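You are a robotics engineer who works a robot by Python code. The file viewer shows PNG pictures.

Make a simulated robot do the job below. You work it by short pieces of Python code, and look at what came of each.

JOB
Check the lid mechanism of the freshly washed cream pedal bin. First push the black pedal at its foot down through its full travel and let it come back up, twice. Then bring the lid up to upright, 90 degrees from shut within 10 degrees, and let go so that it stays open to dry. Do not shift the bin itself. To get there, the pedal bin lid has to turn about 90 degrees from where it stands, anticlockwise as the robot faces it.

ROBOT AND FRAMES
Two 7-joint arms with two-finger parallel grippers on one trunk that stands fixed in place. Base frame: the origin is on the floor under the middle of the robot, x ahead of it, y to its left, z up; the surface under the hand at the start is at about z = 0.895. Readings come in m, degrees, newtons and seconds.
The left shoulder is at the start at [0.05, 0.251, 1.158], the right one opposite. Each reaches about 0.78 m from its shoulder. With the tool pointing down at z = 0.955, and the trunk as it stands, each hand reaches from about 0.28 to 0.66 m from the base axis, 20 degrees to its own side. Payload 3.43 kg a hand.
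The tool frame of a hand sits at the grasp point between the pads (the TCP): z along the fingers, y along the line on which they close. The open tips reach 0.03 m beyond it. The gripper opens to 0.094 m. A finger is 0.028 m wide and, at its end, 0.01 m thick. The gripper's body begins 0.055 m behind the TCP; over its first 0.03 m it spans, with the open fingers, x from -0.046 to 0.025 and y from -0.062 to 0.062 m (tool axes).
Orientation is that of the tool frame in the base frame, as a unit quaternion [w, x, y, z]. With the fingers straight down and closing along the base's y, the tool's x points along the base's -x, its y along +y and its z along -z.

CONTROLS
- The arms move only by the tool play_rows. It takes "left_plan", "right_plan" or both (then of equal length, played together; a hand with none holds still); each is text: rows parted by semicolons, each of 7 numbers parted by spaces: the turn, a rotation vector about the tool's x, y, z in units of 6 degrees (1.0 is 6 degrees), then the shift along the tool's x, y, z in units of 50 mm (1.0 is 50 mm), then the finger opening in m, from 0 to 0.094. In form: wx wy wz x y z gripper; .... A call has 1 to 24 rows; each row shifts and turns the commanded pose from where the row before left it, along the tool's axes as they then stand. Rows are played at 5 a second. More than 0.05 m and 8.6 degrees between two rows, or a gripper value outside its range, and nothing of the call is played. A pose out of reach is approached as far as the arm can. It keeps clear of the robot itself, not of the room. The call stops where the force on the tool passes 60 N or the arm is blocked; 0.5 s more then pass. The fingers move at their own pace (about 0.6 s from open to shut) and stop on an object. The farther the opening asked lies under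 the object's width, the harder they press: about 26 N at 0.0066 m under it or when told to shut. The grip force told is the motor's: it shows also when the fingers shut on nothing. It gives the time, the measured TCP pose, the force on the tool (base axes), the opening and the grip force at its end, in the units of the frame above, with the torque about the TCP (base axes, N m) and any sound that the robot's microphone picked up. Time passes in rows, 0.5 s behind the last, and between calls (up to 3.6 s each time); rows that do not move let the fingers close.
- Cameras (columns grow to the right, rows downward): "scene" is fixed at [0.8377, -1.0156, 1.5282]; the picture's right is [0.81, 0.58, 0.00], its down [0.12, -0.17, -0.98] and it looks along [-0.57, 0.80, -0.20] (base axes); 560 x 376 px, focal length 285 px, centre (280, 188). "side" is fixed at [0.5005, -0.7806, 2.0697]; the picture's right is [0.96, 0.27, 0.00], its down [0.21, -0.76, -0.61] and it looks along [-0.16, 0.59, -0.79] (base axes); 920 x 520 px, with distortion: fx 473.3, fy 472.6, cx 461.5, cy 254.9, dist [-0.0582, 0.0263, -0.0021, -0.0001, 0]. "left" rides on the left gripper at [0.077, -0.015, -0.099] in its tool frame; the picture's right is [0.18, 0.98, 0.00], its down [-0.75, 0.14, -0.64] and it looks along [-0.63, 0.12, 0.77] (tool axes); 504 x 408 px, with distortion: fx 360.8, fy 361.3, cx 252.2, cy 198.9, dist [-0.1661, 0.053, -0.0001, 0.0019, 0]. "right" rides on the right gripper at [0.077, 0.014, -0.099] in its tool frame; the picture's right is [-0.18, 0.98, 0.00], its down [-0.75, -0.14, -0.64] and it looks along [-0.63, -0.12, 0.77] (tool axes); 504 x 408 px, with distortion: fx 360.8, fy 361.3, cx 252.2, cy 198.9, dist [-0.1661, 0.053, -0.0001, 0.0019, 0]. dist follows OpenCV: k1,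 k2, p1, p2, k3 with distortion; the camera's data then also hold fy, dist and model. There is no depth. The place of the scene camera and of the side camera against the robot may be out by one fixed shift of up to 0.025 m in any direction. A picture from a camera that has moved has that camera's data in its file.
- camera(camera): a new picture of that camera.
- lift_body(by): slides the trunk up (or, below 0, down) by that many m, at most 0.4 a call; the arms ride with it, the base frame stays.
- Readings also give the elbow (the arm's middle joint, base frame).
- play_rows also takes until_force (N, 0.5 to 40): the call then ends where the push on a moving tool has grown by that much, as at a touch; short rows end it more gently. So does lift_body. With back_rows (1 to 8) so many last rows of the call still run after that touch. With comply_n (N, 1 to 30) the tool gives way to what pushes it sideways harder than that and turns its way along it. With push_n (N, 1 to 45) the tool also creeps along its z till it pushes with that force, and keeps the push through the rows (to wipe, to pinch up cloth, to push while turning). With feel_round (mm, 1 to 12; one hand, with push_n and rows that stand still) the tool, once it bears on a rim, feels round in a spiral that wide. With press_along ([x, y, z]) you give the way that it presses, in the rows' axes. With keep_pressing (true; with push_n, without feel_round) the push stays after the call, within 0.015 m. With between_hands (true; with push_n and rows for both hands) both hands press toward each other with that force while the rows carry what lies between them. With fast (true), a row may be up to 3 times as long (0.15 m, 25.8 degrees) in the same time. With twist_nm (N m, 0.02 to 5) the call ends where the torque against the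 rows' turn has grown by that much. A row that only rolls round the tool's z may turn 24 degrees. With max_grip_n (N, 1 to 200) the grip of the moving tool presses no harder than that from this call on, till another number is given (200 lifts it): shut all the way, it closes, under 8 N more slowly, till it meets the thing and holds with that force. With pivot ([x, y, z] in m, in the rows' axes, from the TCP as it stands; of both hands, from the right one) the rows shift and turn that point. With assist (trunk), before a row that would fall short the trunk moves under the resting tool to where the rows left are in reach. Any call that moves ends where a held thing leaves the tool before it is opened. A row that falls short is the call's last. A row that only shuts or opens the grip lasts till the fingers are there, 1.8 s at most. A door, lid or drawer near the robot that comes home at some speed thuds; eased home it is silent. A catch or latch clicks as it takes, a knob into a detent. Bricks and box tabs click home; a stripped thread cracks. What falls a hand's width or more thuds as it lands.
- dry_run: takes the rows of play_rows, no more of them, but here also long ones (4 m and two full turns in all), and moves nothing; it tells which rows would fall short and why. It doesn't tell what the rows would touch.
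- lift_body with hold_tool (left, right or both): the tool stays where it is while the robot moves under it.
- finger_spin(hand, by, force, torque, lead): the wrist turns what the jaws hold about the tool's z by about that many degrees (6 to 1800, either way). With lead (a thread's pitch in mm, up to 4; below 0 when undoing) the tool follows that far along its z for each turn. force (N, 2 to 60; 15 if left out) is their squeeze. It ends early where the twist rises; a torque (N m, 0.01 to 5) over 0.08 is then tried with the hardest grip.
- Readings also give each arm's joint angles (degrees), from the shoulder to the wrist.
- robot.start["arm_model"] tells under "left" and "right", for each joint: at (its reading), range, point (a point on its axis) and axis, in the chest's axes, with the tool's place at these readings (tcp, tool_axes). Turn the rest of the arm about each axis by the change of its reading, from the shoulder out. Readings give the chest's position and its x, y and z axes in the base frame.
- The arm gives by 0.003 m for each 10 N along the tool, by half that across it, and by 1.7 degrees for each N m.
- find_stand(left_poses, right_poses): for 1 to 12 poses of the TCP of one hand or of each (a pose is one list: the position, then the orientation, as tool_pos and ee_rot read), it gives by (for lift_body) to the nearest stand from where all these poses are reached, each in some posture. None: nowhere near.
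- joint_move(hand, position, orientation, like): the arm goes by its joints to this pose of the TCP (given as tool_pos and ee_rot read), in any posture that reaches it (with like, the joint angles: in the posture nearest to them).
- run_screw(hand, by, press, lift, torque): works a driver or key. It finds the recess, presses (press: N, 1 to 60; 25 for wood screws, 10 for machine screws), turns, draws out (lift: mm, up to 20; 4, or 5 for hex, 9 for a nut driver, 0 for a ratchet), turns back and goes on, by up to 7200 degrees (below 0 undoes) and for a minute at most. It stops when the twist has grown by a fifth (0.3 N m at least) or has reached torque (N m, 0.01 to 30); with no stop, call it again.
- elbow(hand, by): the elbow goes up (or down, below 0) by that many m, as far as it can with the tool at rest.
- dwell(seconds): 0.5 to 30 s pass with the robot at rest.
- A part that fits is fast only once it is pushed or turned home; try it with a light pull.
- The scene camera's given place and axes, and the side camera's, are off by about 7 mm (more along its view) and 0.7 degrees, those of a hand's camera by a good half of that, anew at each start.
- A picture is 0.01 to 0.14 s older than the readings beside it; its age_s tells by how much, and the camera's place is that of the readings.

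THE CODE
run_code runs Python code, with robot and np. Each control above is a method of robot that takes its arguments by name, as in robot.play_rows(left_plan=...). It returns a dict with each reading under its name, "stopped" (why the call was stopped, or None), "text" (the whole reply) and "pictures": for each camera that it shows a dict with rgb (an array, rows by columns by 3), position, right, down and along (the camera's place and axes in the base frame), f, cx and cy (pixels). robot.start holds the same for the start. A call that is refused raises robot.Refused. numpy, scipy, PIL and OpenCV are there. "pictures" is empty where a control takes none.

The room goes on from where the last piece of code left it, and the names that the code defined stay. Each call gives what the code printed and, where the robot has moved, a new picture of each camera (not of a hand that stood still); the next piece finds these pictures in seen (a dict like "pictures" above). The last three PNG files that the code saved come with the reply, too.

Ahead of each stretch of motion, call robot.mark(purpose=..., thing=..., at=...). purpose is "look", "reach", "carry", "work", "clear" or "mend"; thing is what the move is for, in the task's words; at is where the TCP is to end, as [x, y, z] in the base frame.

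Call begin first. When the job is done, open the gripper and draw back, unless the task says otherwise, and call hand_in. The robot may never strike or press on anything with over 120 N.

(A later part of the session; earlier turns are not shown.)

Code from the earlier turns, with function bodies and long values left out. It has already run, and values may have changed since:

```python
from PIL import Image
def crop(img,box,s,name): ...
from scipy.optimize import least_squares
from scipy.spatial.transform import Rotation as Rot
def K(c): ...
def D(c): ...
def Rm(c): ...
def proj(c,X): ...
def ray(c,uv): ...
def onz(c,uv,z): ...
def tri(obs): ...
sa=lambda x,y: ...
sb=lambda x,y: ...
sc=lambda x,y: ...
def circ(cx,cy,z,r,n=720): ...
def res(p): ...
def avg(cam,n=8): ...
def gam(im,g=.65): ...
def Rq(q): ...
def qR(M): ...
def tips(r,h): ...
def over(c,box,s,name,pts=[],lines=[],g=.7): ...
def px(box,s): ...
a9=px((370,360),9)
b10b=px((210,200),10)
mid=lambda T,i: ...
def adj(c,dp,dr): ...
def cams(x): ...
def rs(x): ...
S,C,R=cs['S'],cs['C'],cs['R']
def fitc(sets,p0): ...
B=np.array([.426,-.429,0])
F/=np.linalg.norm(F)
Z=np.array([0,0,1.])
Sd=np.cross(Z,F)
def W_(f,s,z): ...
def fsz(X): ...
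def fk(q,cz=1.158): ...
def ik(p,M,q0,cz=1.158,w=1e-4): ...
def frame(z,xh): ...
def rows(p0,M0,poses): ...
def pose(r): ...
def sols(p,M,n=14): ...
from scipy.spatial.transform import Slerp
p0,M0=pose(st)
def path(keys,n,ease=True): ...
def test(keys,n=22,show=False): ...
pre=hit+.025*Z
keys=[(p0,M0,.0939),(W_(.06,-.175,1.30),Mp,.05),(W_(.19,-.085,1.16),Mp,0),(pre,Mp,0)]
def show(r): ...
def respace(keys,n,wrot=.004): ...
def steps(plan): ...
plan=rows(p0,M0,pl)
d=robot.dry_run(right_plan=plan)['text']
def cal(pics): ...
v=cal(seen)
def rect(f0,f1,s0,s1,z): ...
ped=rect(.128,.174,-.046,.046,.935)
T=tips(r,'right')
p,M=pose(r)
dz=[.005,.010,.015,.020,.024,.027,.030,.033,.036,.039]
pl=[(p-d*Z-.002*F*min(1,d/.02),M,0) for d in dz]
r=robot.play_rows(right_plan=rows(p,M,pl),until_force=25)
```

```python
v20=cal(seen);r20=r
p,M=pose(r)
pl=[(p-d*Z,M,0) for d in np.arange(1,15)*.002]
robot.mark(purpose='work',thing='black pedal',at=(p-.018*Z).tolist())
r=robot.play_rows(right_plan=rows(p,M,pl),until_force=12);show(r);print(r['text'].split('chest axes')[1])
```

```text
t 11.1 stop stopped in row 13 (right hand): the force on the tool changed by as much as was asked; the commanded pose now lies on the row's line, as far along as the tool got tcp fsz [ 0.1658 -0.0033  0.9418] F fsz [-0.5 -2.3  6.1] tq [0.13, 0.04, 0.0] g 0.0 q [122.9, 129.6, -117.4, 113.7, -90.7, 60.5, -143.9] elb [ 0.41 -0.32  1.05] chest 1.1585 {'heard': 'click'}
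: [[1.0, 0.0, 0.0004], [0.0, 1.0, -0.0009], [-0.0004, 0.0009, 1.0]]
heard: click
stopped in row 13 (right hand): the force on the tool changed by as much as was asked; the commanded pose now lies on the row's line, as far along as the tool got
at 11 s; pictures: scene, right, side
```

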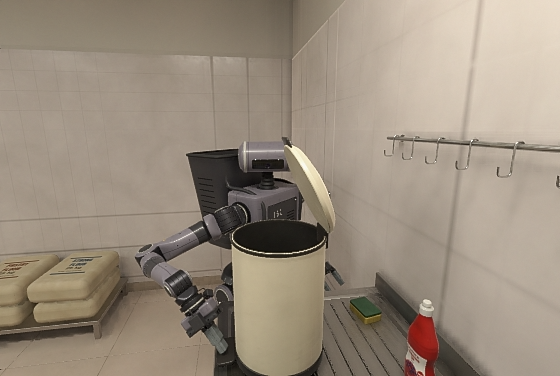

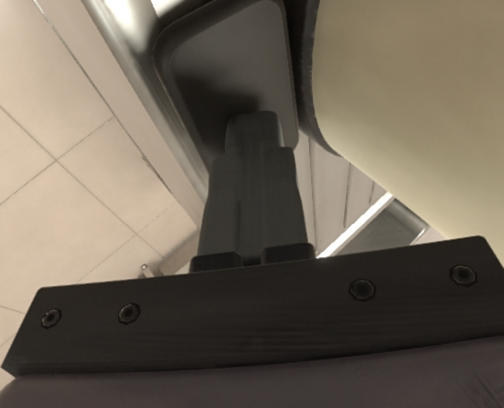

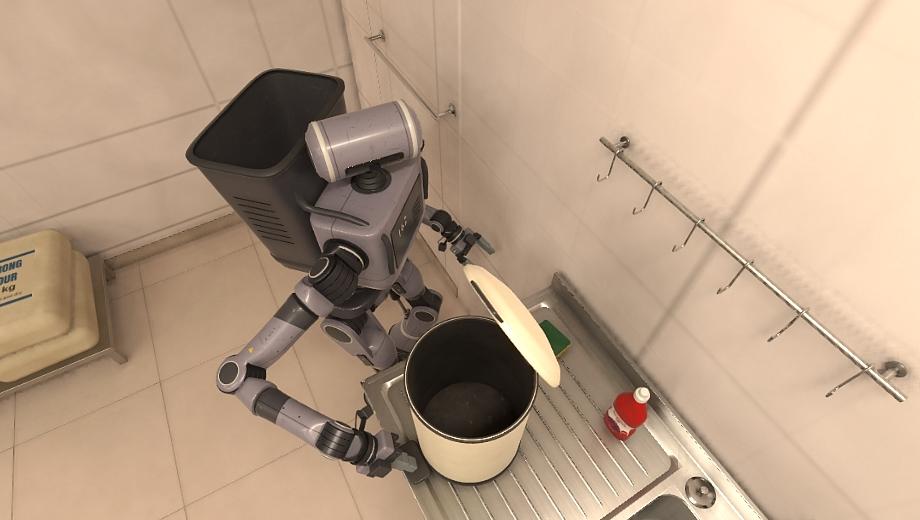

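```python
r60=r
v60=cal({'side':avg('side',3),'scene':avg('scene',3),'right':seen['right']})
over(v60['C'],(260,125,350,255),8,'a.png')
over(v60['S'],(440,250,580,400),7,'b.png')
over(v20['C'],(215,185,340,265),6,'c1.png');over(v20['S'],(380,350,460,420),8,'c2.png')
def cat(names,out):
    ims=[Image.open(n) for n in names];o=Image.new('RGB',(sum(i.width for i in ims),max(i.height for i in ims)));x=0
    for i in ims:o.paste(i,(x,0));x+=i.width
    o.save(out)
cat(['c1.png','c2.png'],'c.png')
import os;os.remove('c1.png');os.remove('c2.png')
```

```text
at 11 s; pictures: a.png, b.png, c.png
```

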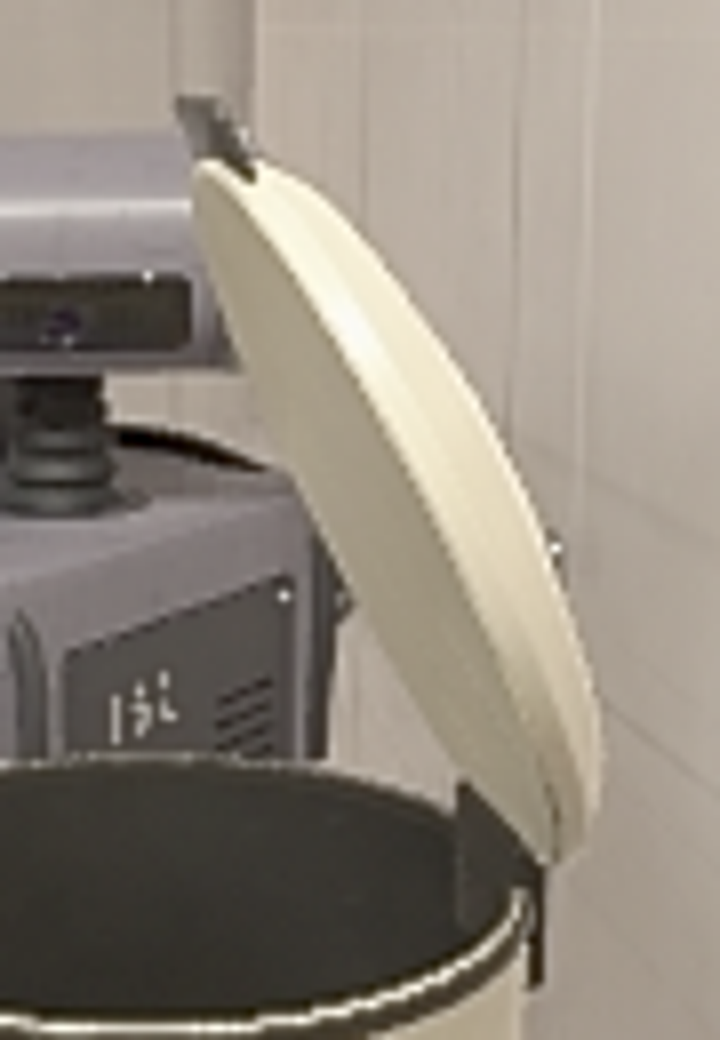

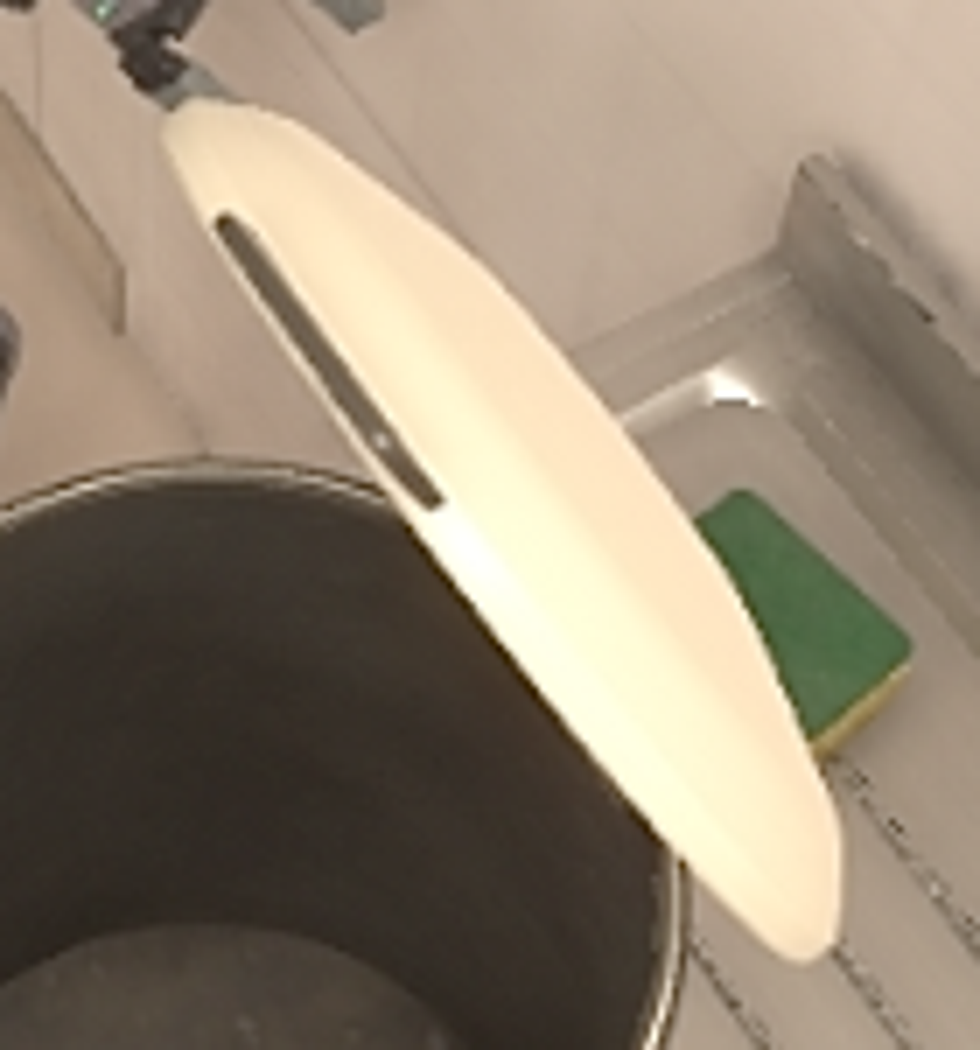

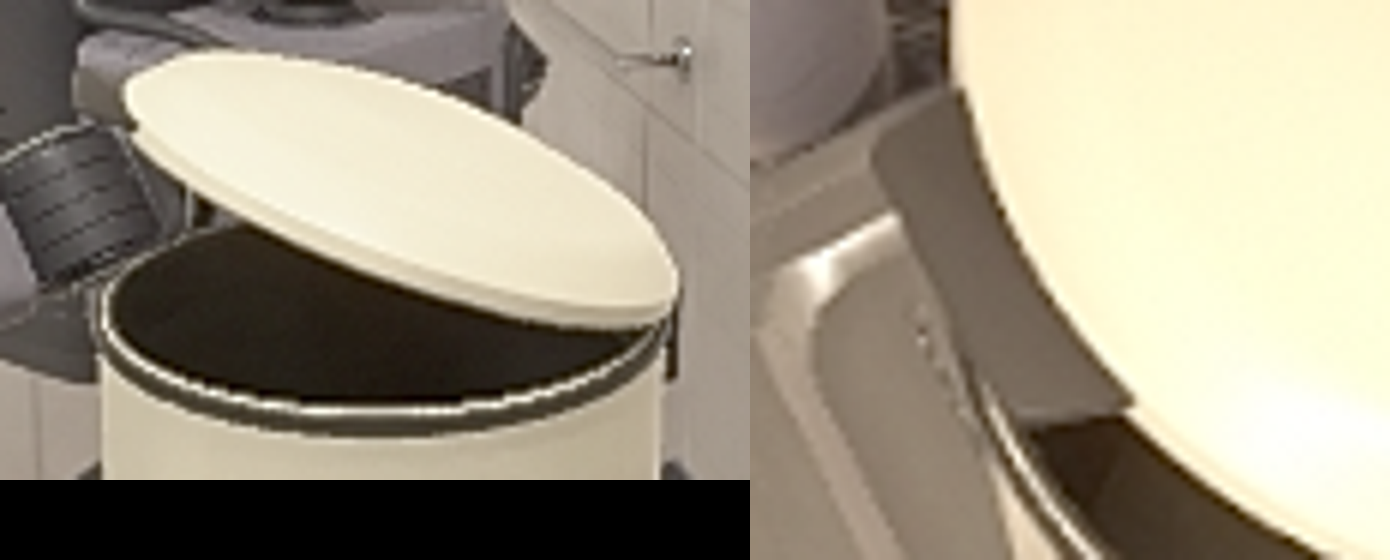

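```python
a8=px((260,125),8);b7=px((440,250),7);c6=px((215,185),6);d8=px((380,350),8)
for nm,o in(('0 far',[(S,a9(195,295)),(C,b10b(124,298))]),('0 near',[(S,a9(340,600)),(C,b10b(118,402))]),('20 far',[(S,d8(862-750,142)),(C,c6(78,66))]),('20 near',[(S,d8(1005-750,420)),(C,c6(74,104))]),('60 far',[(S,b7(220,214)),(C,a8(178,99))]),('60 near',[(S,b7(438,508)),(C,a8(216,96))])):
    X,e=tri(o);print(nm,fsz(X),e)
p,M=pose(r)
pl=[(p-d*Z,M,0) for d in (.003,.006,.009,.011)]
robot.mark(purpose='work',thing='black pedal',at=(p-.002*Z).tolist())
r=robot.play_rows(right_plan=rows(p,M,pl));show(r);print(r['text'].split('chest axes')[1])
```

```text
0 far [ 0.1437 -0.0343  1.2487] [array([-0.8,  0.5]), array([ 0.6, -0.1])]
0 near [0.1433 0.0336 1.2467] [array([-0.5,  0.3]), array([ 0.4, -0.1])]
20 far [ 0.1264 -0.0337  1.3402] [array([-0.2,  0.1]), array([ 0.2, -0. ])]
20 near [0.1262 0.0335 1.3408] [array([-0.4,  0.3]), array([ 0.3, -0.1])]
60 far [-0.0173 -0.0354  1.4889] [array([-0.5,  0.2]), array([ 0.3, -0.1])]
60 near [-0.0166  0.0484  1.4931] [array([-1.9,  0.8]), array([ 1.2, -0.3])]
t 12.1 stop None tcp fsz [ 0.1658 -0.004   0.9407] F fsz [ 0.  -1.7 23.9] tq [0.28, -0.16, 0.02] g 0.0 q [122.5, 129.9, -117.9, 114.0, -91.5, 59.0, -143.8] elb [ 0.41 -0.32  1.06] chest 1.1593 {}
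: [[1.0, 0.0, 0.0013], [0.0, 1.0, -0.0021], [-0.0013, 0.0021, 1.0]]
at 12 s; pictures: scene, side
```

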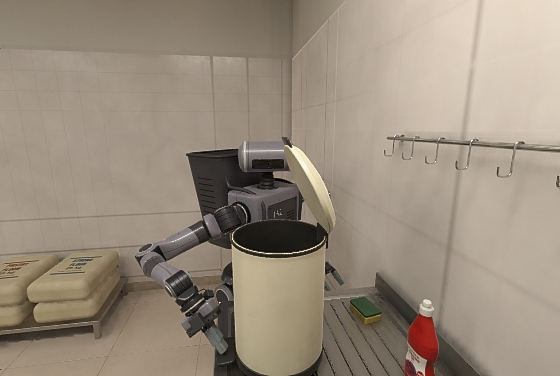

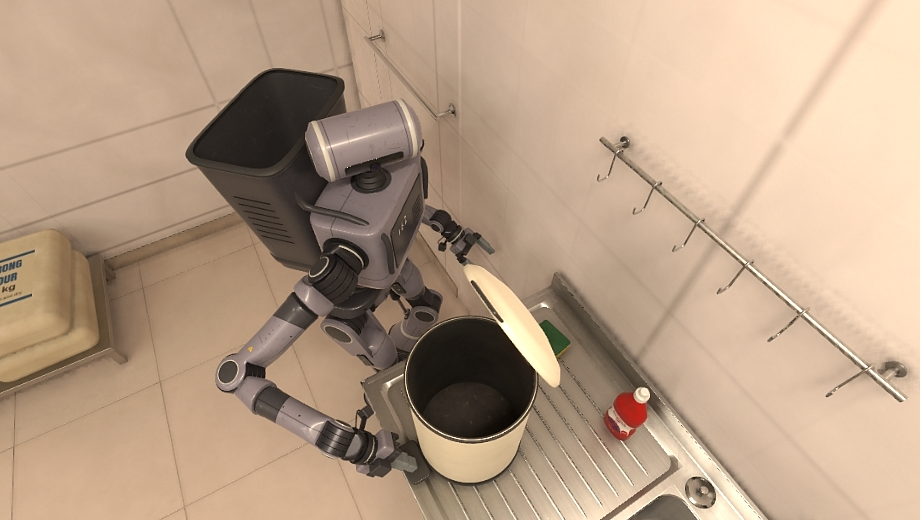

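```python
p,M=pose(r)
up=np.cumsum([.005,.006,.005,.005,.004,.004,.003,.003,.003,.005,.005])
pl=[(p+d*Z,M,0) for d in up]
robot.mark(purpose='work',thing='black pedal',at=[p[0],p[1],.974])
r=robot.play_rows(right_plan=rows(p,M,pl));show(r);print(up[-1],r['text'].split('chest axes')[1])
```

```text
t 14.7 stop None tcp fsz [ 0.1681 -0.0026  0.9771] F fsz [-0.1 -0.6  0.5] tq [-0.02, -0.03, 0.03] g 0.0 q [121.4, 127.7, -110.6, 115.4, -89.6, 65.5, -140.0] elb [ 0.41 -0.31  1.06] chest 1.1586 {'heard': 'thud'}
0.048 : [[1.0, 0.0, 0.0], [0.0, 1.0, 0.0], [0.0, 0.0, 1.0]]
heard: thud
at 15 s; pictures: scene, right, side
```

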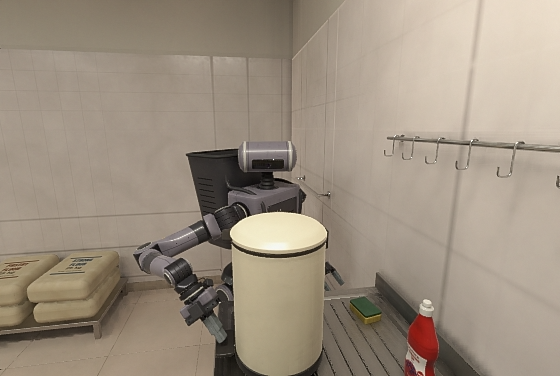

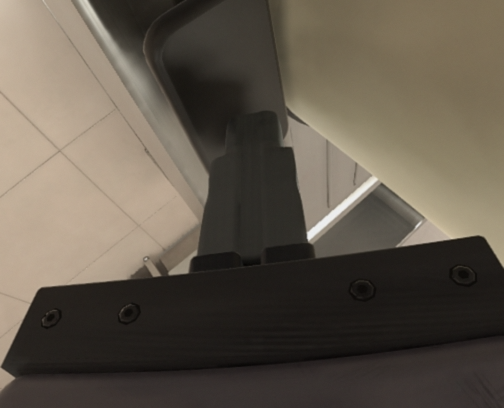

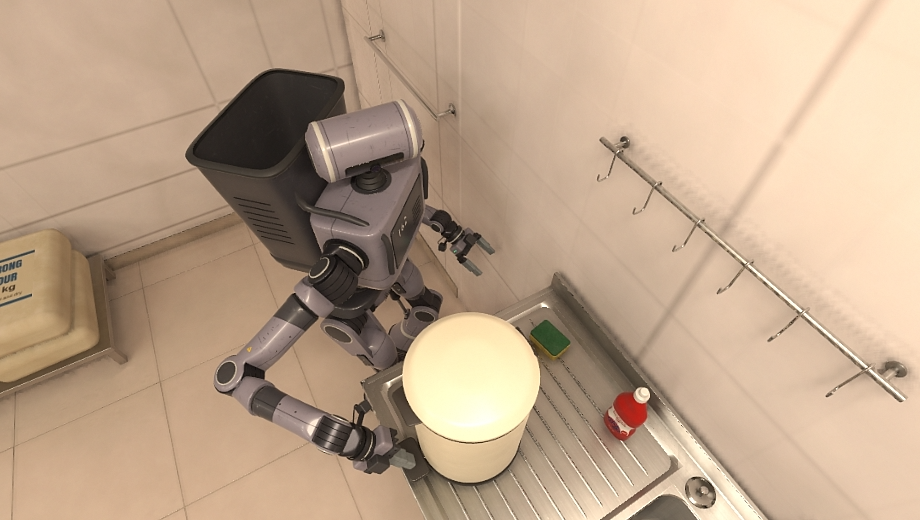

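```python
v=cal(seen)
over(v['C'],(170,280,260,376),8,'a.png',[],[ped],g=.55)
p,M=pose(r)
dn=np.cumsum([.004,.006,.006,.005,.004,.004,.004,.004,.003,.003,.003,.002])
pl=[(p-d*Z,M,0) for d in dn]
robot.mark(purpose='work',thing='black pedal',at=[p[0],p[1],.941])
r=robot.play_rows(right_plan=rows(p,M,pl));show(r);print(dn[-1],r['text'].split('chest axes')[1])
```

```text
t 17.3 stop None tcp fsz [ 0.1656 -0.0033  0.94  ] F fsz [ 2.6 -0.8 23.4] tq [0.26, -0.11, -0.02] g 0.0 q [122.9, 129.7, -118.0, 113.7, -91.7, 59.3, -143.7] elb [ 0.41 -0.32  1.05] chest 1.1596 {'heard': 'click'}
0.048000000000000015 : [[1.0, 0.0, 0.0016], [0.0, 1.0, -0.002], [-0.0016, 0.002, 1.0]]
heard: click
at 17 s; pictures: scene, right, side, a.png
```

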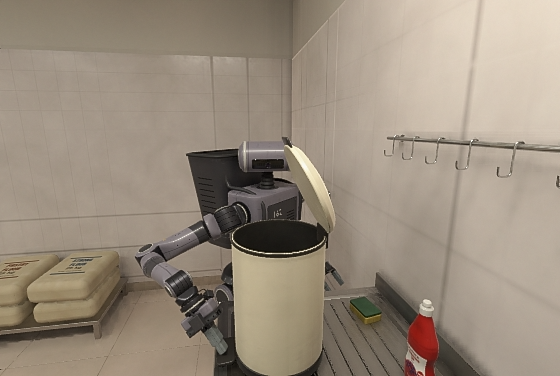

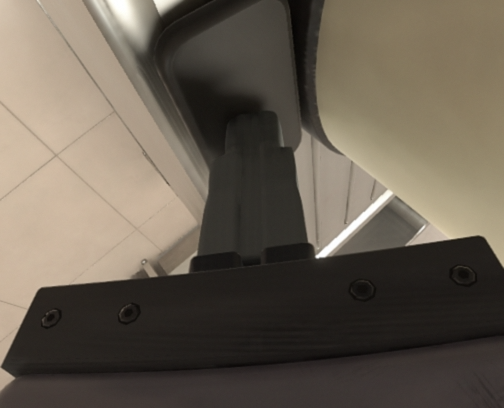

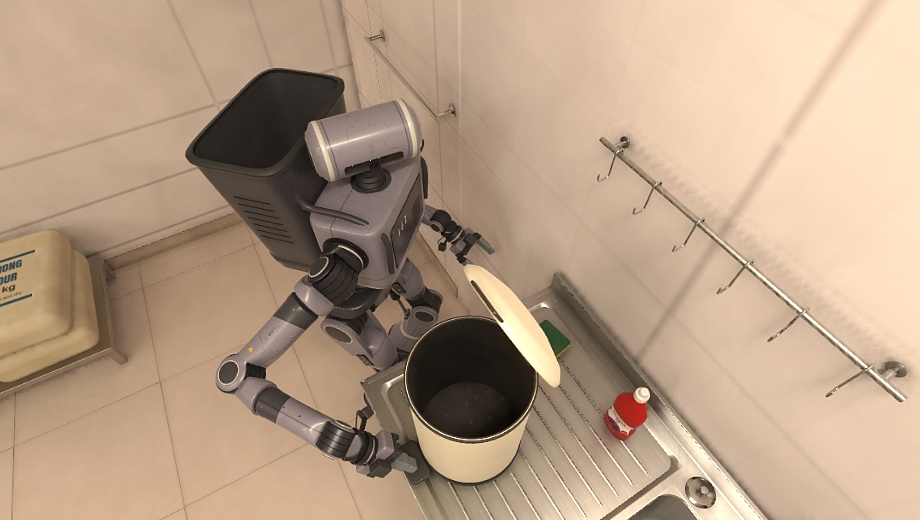

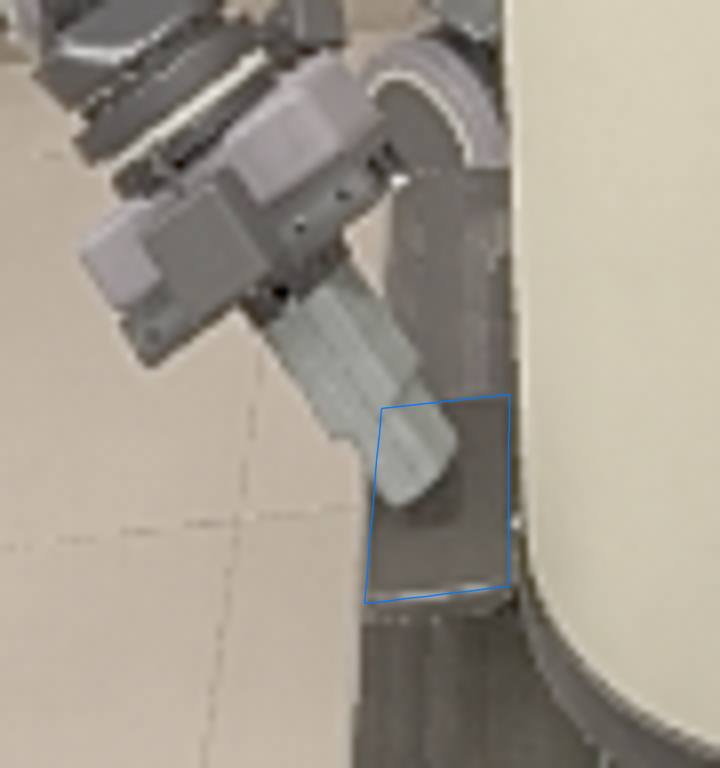

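```python
p,M=pose(r)
up=np.cumsum([.005,.006,.005,.004,.003,.002,.0015]+[.001]*11+[.002,.004,.005])
pl=[(p+d*Z,M,0) for d in up]
robot.mark(purpose='work',thing='black pedal',at=[p[0],p[1],.977])
r=robot.play_rows(right_plan=rows(p,M,pl));show(r);print(up[-1],r['text'].split('chest axes')[1])
pts=np.array([[.1435,1.2477],[.1263,1.3405],[-.0173,1.4889]])
fh=least_squares(lambda h:np.hypot(*(pts-h[:2]).T)-h[2],[-.12,1.25,.27]);print(fh.x)
```

```text
t 21.8 stop None tcp fsz [ 0.1671 -0.0024  0.9765] F fsz [-0.1  0.5 -0.2] tq [-0.01, 0.01, -0.03] g 0.0 q [121.7, 127.7, -110.9, 115.4, -89.8, 65.5, -139.9] elb [ 0.41 -0.31  1.06] chest 1.1593 {'heard': 'thud'}
0.04850000000000001 : [[1.0, 0.0, 0.0001], [0.0, 1.0, 0.0], [-0.0001, 0.0, 1.0]]
heard: thud
[-0.1187  1.2471  0.2622]
at 22 s; pictures: scene, right, side
```

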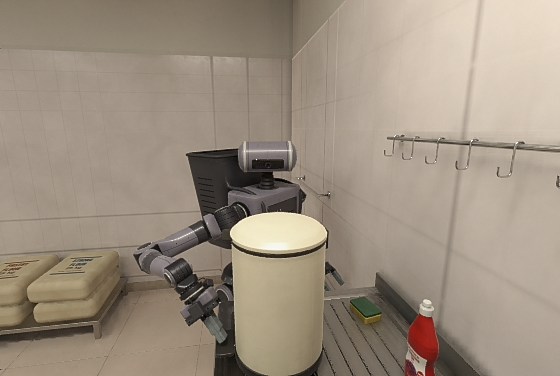

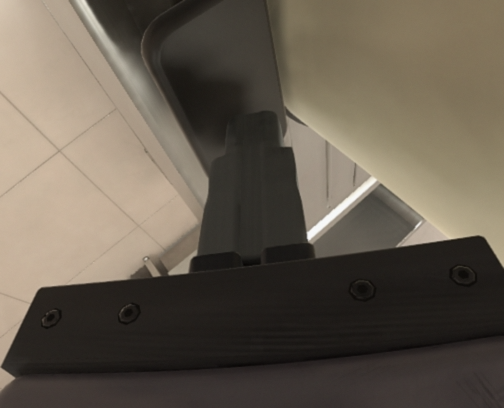

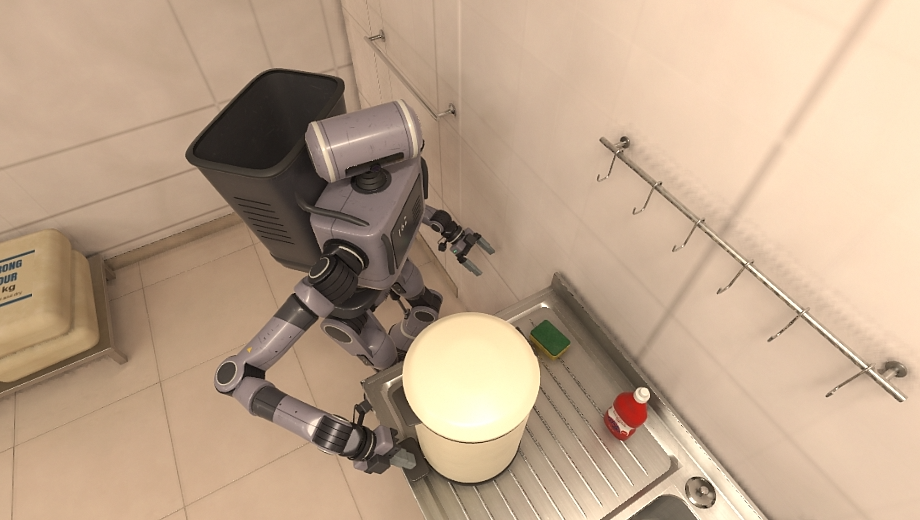

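```python
p,M=pose(r)
Hf,Hz=-.122,1.246
edge=np.array([0,.008,.029])   # upper front edge of the shut fingertips
def Mh(yaw,pitch=0):
    a,b=np.radians([yaw,pitch]);z=(-F*np.cos(a)+Sd*np.sin(a))*np.cos(b)+Z*np.sin(b);return frame(z,np.cross(Z,z))
def arc(th,rad=.252,yaw=5,pitch=0,s=-.003):
    t=np.radians(th);Mx=Mh(yaw,pitch);return (W_(Hf+rad*np.cos(t),s,Hz+rad*np.sin(t))-Mx@edge,Mx,0)
Mt=Mh(5);print(Mt)
under=W_(.133,-.003,1.222)-Mt@edge
sl=Slerp([0,1],Rot.from_matrix([M,Mt]))
keys=[(p,M,0),(W_(.172,-.005,1.10),sl(.55).as_matrix(),0),(under,Mt,0)]
plA=respace(keys,11);print(steps(rows(p,M,plA)))
plB=[arc(t) for t in np.linspace(0,90,13)]
print(robot.dry_run(right_plan=rows(p,M,plA+plB))['text'])
q=np.array(r['right_joint angles'])
for a,b,g in plA+plB:
    q,e=ik(a,b,q,w=3e-4);ps=fk(q)[2];print(fsz(a+b@edge).round(3),q.round(),round(e,3),'elb',fsz(ps[3]).round(2),'wr',fsz(ps[5]).round(2))
```

```text
[[-0.6352  0.      0.7724]
 [ 0.7724 -0.      0.6352]
 [ 0.      1.      0.    ]]
(np.float64(6.468160016573494), np.float64(0.02618576044341657))
every row is in reach
[0.145 0.007 0.971] [ 123.  128. -109.  114.  -86.   67. -141.] 0.0 elb [ 0.42 -0.31  1.06] wr [ 0.28 -0.07  1.13]
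[0.145 0.006 0.991] [ 125.  129. -107.  113.  -81.   69. -144.] 0.0 elb [ 0.41 -0.31  1.06] wr [ 0.29 -0.06  1.14]
[0.145 0.004 1.02 ] [ 127.  129. -105.  110.  -74.   72. -146.] 0.0 elb [ 0.41 -0.31  1.05] wr [ 0.31 -0.06  1.15]
[0.144 0.003 1.047] [ 130.  128. -103.  107.  -68.   75. -147.] 0.0 elb [ 0.41 -0.3   1.05] wr [ 0.32 -0.05  1.16]
[0.144 0.002 1.076] [ 132.  128. -101.  104.  -62.   77. -147.] 0.0 elb [ 0.4  -0.3   1.04] wr [ 0.33 -0.05  1.17]
[0.142 0.    1.104] [ 135.  127. -101.  102.  -57.   78. -147.] 0.0 elb [ 0.4  -0.29  1.04] wr [ 0.34 -0.04  1.18]
[ 0.141 -0.001  1.133] [ 137.  125. -100.  100.  -52.   79. -145.] 0.0 elb [ 0.4  -0.28  1.04] wr [ 0.35 -0.04  1.19]
[ 0.138 -0.001  1.162] [ 139.  124. -100.   98.  -48.   79. -144.] 0.0 elb [ 0.39 -0.27  1.04] wr [ 0.35 -0.03  1.2 ]
[ 0.136 -0.002  1.19 ] [ 142.  123. -100.   96.  -43.   78. -143.] 0.0 elb [ 0.39 -0.26  1.04] wr [ 0.35 -0.03  1.21]
[ 0.134 -0.003  1.211] [ 143.  122. -100.   95.  -40.   77. -142.] 0.0 elb [ 0.39 -0.26  1.04] wr [ 0.35 -0.02  1.21]
[ 0.133 -0.003  1.222] [ 144.  121. -101.   95.  -39.   76. -141.] 0.0 elb [ 0.39 -0.25  1.05] wr [ 0.35 -0.02  1.21]
[ 0.13  -0.003  1.246] [ 144.  118.  -98.   94.  -39.   76. -138.] 0.0 elb [ 0.38 -0.24  1.06] wr [ 0.35 -0.02  1.24]
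[ 0.128 -0.003  1.279] [ 144.  114.  -95.   92.  -39.   76. -133.] 0.0 elb [ 0.38 -0.23  1.07] wr [ 0.35 -0.02  1.27]
[ 0.121 -0.003  1.311] [ 145.  109.  -92.   91.  -40.   76. -129.] 0.0 elb [ 0.38 -0.22  1.09] wr [ 0.34 -0.02  1.3 ]
[ 0.111 -0.003  1.342] [ 145.  104.  -90.   88.  -41.   75. -126.] 0.0 elb [ 0.37 -0.2   1.11] wr [ 0.33 -0.02  1.33]
[ 0.096 -0.003  1.372] [ 146.   99.  -89.   86.  -42.   74. -123.] 0.0 elb [ 0.36 -0.19  1.13] wr [ 0.31 -0.02  1.36]
[ 0.078 -0.003  1.399] [ 146.   94.  -89.   84.  -43.   73. -120.] 0.0 elb [ 0.35 -0.18  1.16] wr [ 0.3  -0.02  1.39]
[ 0.056 -0.003  1.424] [ 146.   89.  -88.   82.  -44.   71. -117.] 0.0 elb [ 0.34 -0.17  1.18] wr [ 0.27 -0.02  1.42]
[ 0.031 -0.003  1.446] [ 146.   84.  -89.   80.  -44.   68. -116.] 0.0 elb [ 0.33 -0.16  1.2 ] wr [ 0.25 -0.02  1.44]
[ 0.004 -0.003  1.464] [ 145.   80.  -89.   78.  -45.   65. -114.] 0.0 elb [ 0.32 -0.15  1.22] wr [ 0.22 -0.02  1.46]
[-0.026 -0.003  1.479] [ 144.   75.  -90.   76.  -45.   63. -113.] 0.0 elb [ 0.3  -0.15  1.24] wr [ 0.19 -0.02  1.47]
[-0.057 -0.003  1.489] [ 143.   71.  -90.   75.  -46.   59. -113.] 0.0 elb [ 0.29 -0.14  1.25] wr [ 0.16 -0.02  1.48]
[-0.089 -0.003  1.496] [ 141.   67.  -91.   73.  -46.   56. -112.] 0.0 elb [ 0.27 -0.14  1.26] wr [ 0.13 -0.02  1.49]
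[-0.122 -0.003  1.498] [ 140.   63.  -91.   72.  -46.   52. -112.] 0.0 elb [ 0.25 -0.14  1.28] wr [ 0.1  -0.02  1.49]
at 22 s; pictures: scene, side
```

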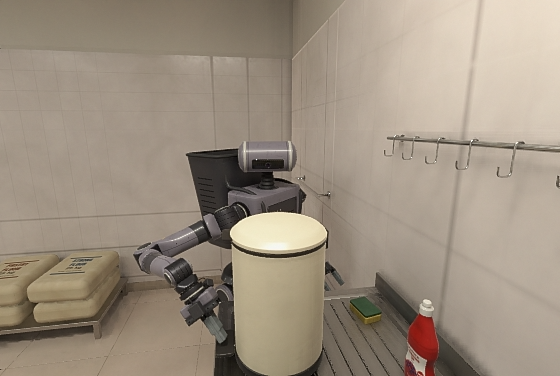

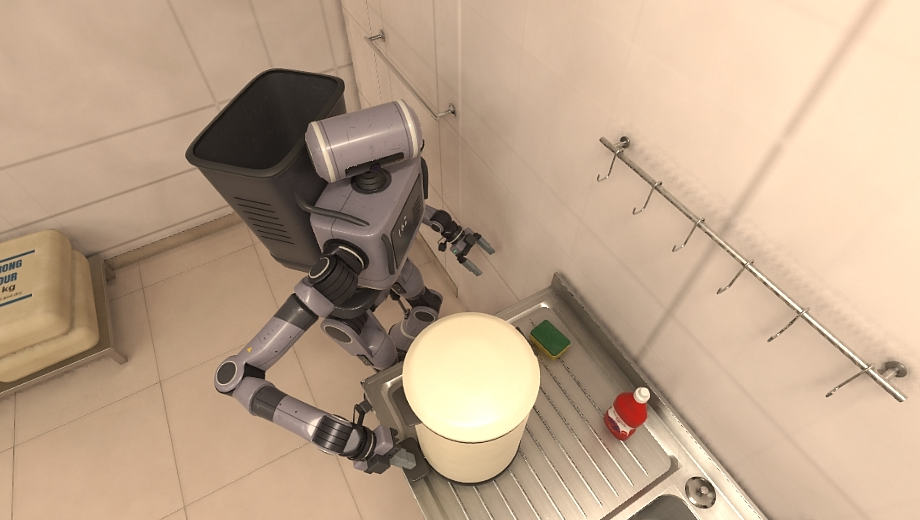

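```python
robot.mark(purpose='reach',thing='pedal bin lid',at=under.tolist())
r=robot.play_rows(right_plan=rows(p,M,plA));show(r);print(fsz(under),r['text'].split('chest axes')[1])
cmd=plA[-1]
v=cal({k:avg(k,2) for k in('side','scene','right')});T=tips(r,'right')
tab=rect(.118,.1435,-.034,.034,1.246)
over(v['S'],(350,350,470,460),8,'a.png',[T],[tab],g=.6)
over(v['C'],(170,205,260,280),11,'b.png',[T],[tab],g=.6)
over(v['R'],(100,0,450,260),3,'c.png',[T],[tab],g=.6)
```

```text
t 24.5 stop None tcp fsz [ 0.1616 -0.0061  1.2147] F fsz [ 0.2  0.5 -0.2] tq [-0.03, -0.01, 0.01] g 0.0 q [143.2, 120.8, -100.2, 94.7, -38.0, 76.0, -141.4] elb [ 0.39 -0.26  1.05] chest 1.1598 {}
[ 0.1619 -0.0055  1.214 ] : [[1.0, 0.0, 0.0], [0.0, 1.0, 0.0], [0.0, 0.0, 1.0]]
at 24 s; pictures: scene, right, side, a.png, b.png, c.png
```

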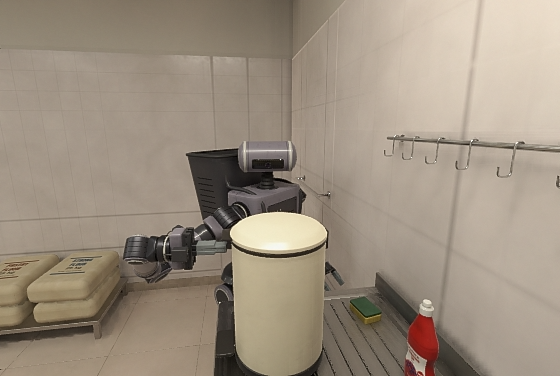

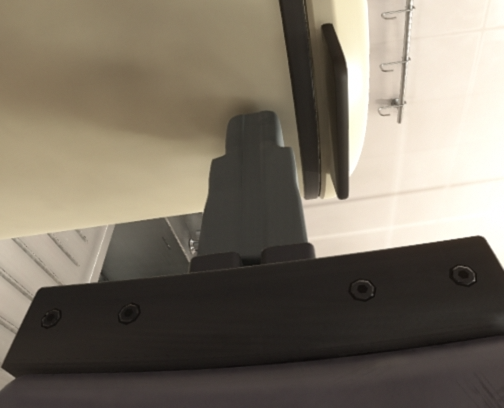

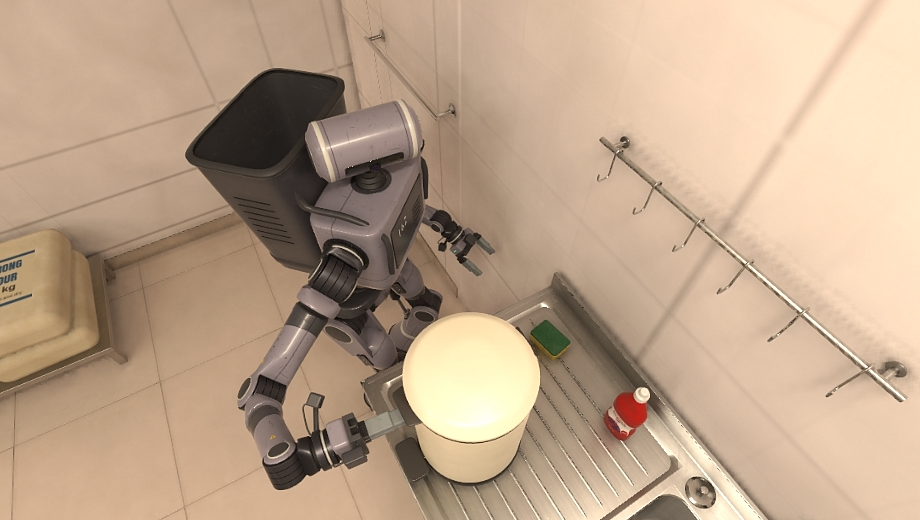

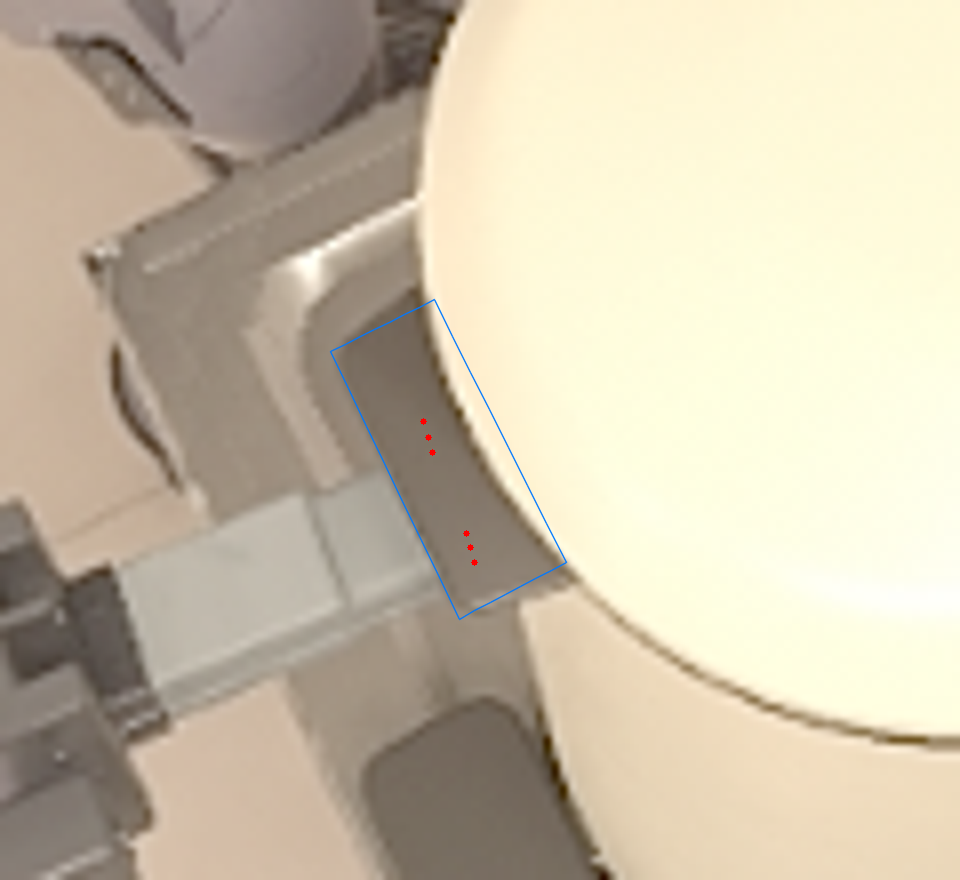

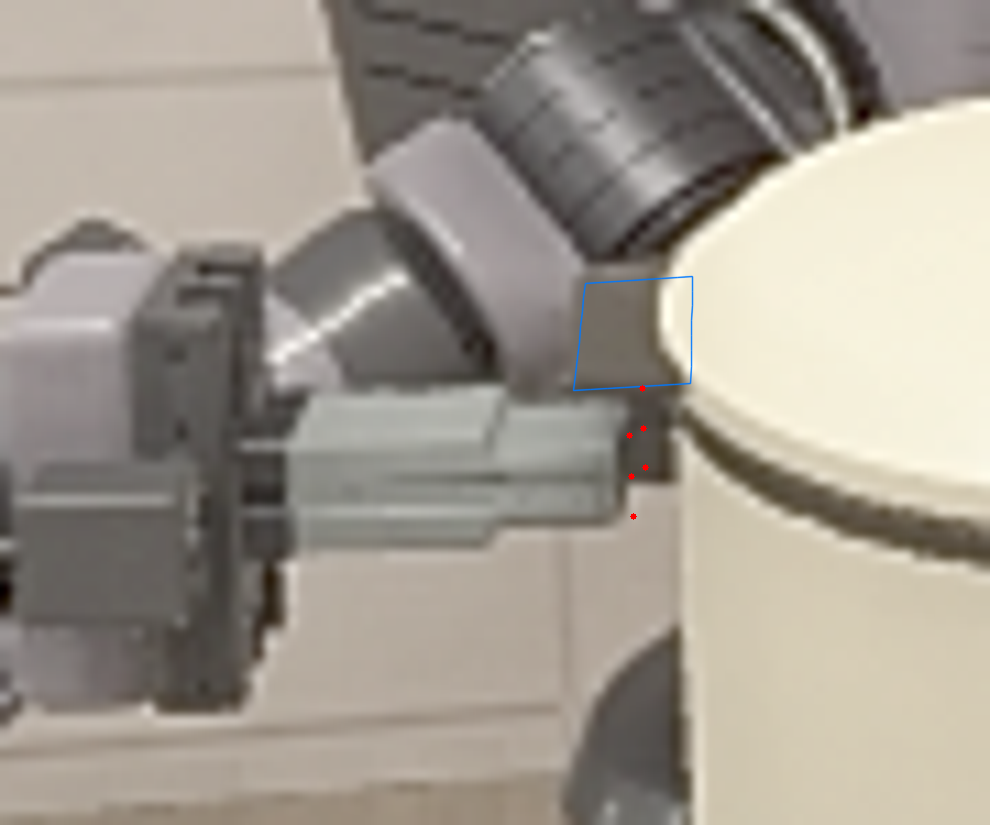

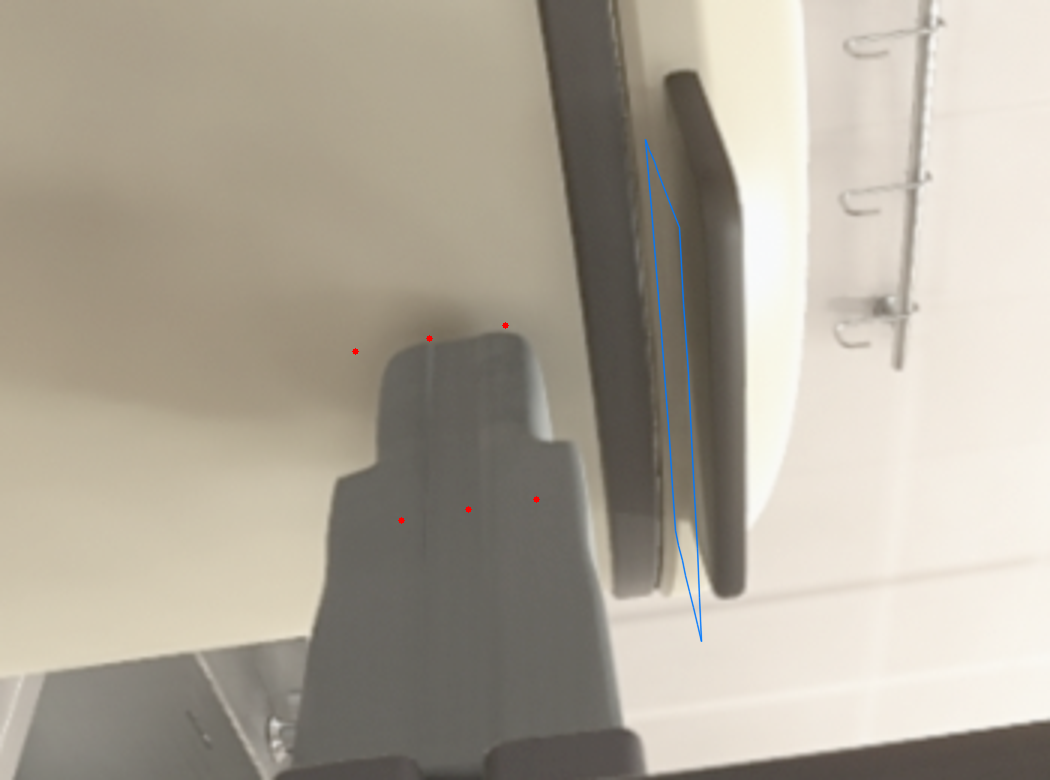

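```python
Hf,Hz=-.125,1.247
pl=[(W_(.1285,-.004,1.233)-Mt@edge,Mt,0)]+[arc(t,.252-.002*min(1,max(t,0)/30),s=-.004) for t in(-.8,1.5,4.5,9,15,22,29,36,43,50,57,63,68,72,75,77,78)]
plan=rows(cmd[0],cmd[1],pl);print(steps(plan))
robot.mark(purpose='work',thing='pedal bin lid',at=pl[-1][0].tolist())
r=robot.play_rows(right_plan=plan);show(r);print(fsz(pl[-1][0]),r['text'].split('chest axes')[1]);cmd=pl[-1]
v=cal({k:avg(k,2) for k in('side','scene','right')});T=tips(r,'right')
def lidlines(th):
    Q=Rot.from_rotvec(-Sd*np.radians(th)).as_matrix();H=W_(-.121,0,1.247)
    return [(L-H)@Q.T+H for L in(rect(.118,.1435,-.034,.034,1.248),circ(B[0],B[1],1.243,.123))]
over(v['S'],(430,230,600,400),6,'a.png',[T],lidlines(78),g=.8)
over(v['C'],(250,110,360,260),7,'b.png',[T],lidlines(78),g=.8)
```

```text
(np.float64(0.0), np.float64(0.03062400569814472))
t 28.3 stop None tcp fsz [-0.0463 -0.008   1.4848] F fsz [-0.6  0.6 -1.1] tq [0.0, -0.02, 0.04] g 0.0 q [141.4, 68.8, -89.6, 74.5, -46.2, 57.6, -111.8] elb [ 0.28 -0.14  1.26] chest 1.159 {}
[-0.0441 -0.0065  1.4835] : [[1.0, 0.0, -0.0001], [0.0, 1.0, -0.0001], [0.0001, 0.0001, 1.0]]
at 28 s; pictures: scene, right, side, a.png, b.png
```

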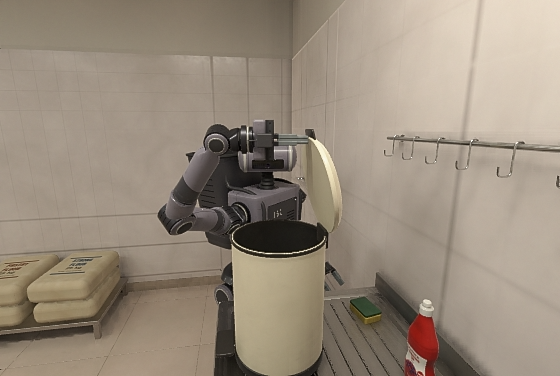

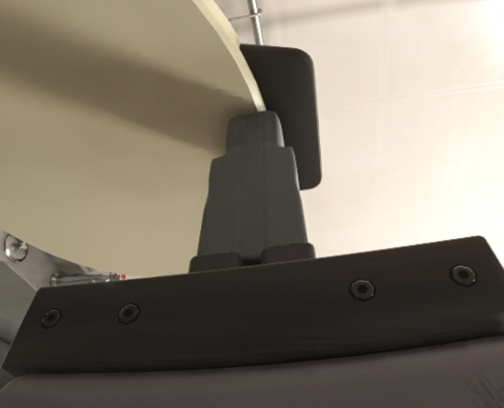

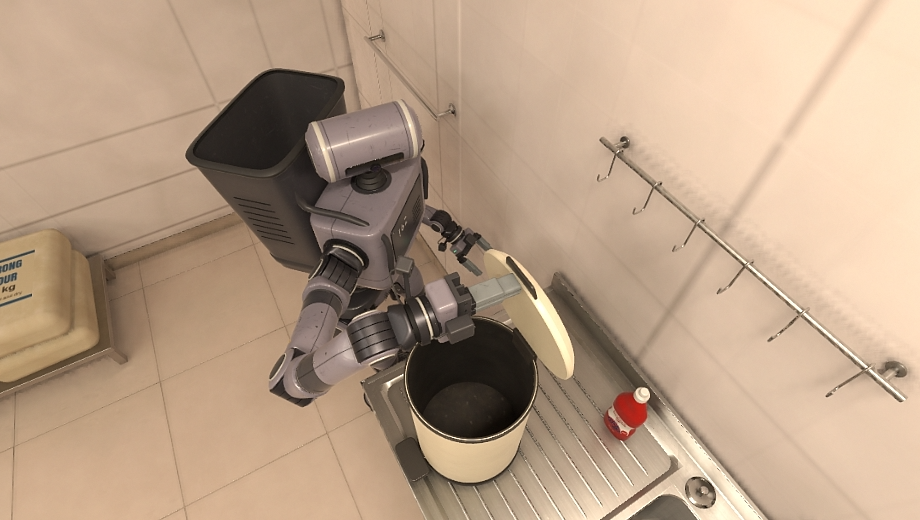

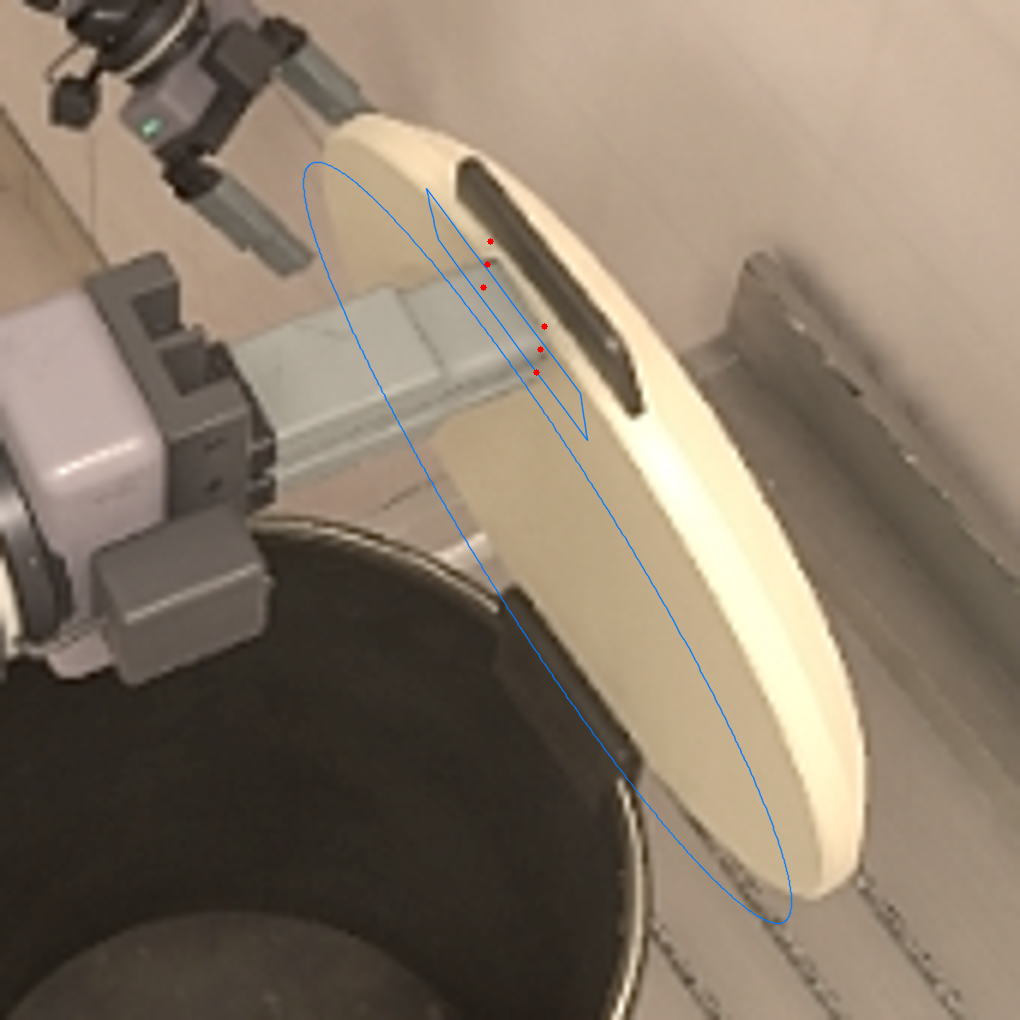

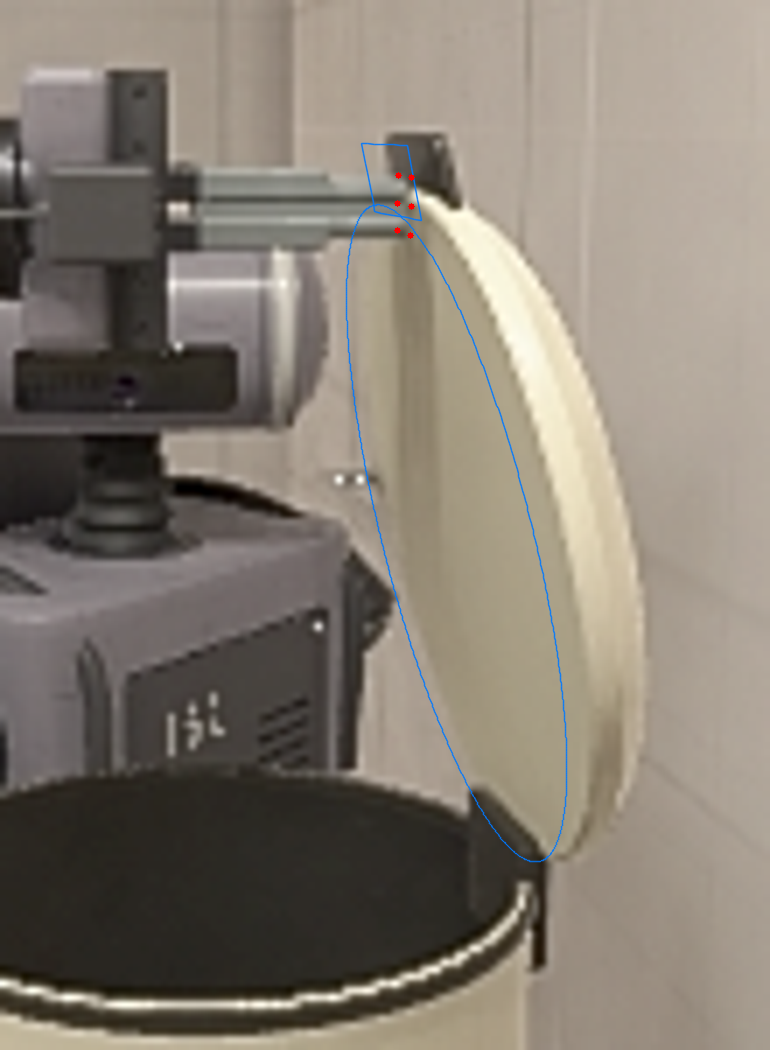

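```python
v80=v
pl=[arc(t,.25,s=-.004) for t in(79,80.1,81.2,82.3,83.4,84.5,85.5,86.4,87.1,87.7)]
robot.mark(purpose='work',thing='pedal bin lid',at=pl[-1][0].tolist())
r=robot.play_rows(right_plan=rows(cmd[0],cmd[1],pl),until_force=2.5);show(r);print(fsz(pl[-1][0]),r['text'].split('chest axes')[1]);cmd=pl[-1]
v=cal({k:avg(k,2) for k in('side','scene','right')});T=tips(r,'right')
def lidlines(th):
    Q=Rot.from_rotvec(-Sd*np.radians(th)).as_matrix();H=W_(-.124,0,1.244)
    return [(L-H)@Q.T+H for L in(rect(.118,.1435,-.034,.034,1.248),circ(B[0],B[1],1.243,.123))]
over(v['S'],(450,220,620,390),6,'a.png',[T],lidlines(90),g=.8)
over(v['C'],(260,110,370,260),7,'b.png',[T],lidlines(90),g=.8)
```

```text
t 30.7 stop None tcp fsz [-0.0875 -0.0077  1.489 ] F fsz [-0.6 -0.1  0. ] tq [0.03, 0.02, -0.01] g 0.0 q [138.8, 63.5, -89.6, 72.6, -47.0, 53.4, -111.0] elb [ 0.25 -0.14  1.27] chest 1.159 {}
[-0.0861 -0.0065  1.4888] : [[1.0, 0.0, -0.0001], [0.0, 1.0, -0.0001], [0.0001, 0.0001, 1.0]]
at 31 s; pictures: scene, right, side, a.png, b.png
```

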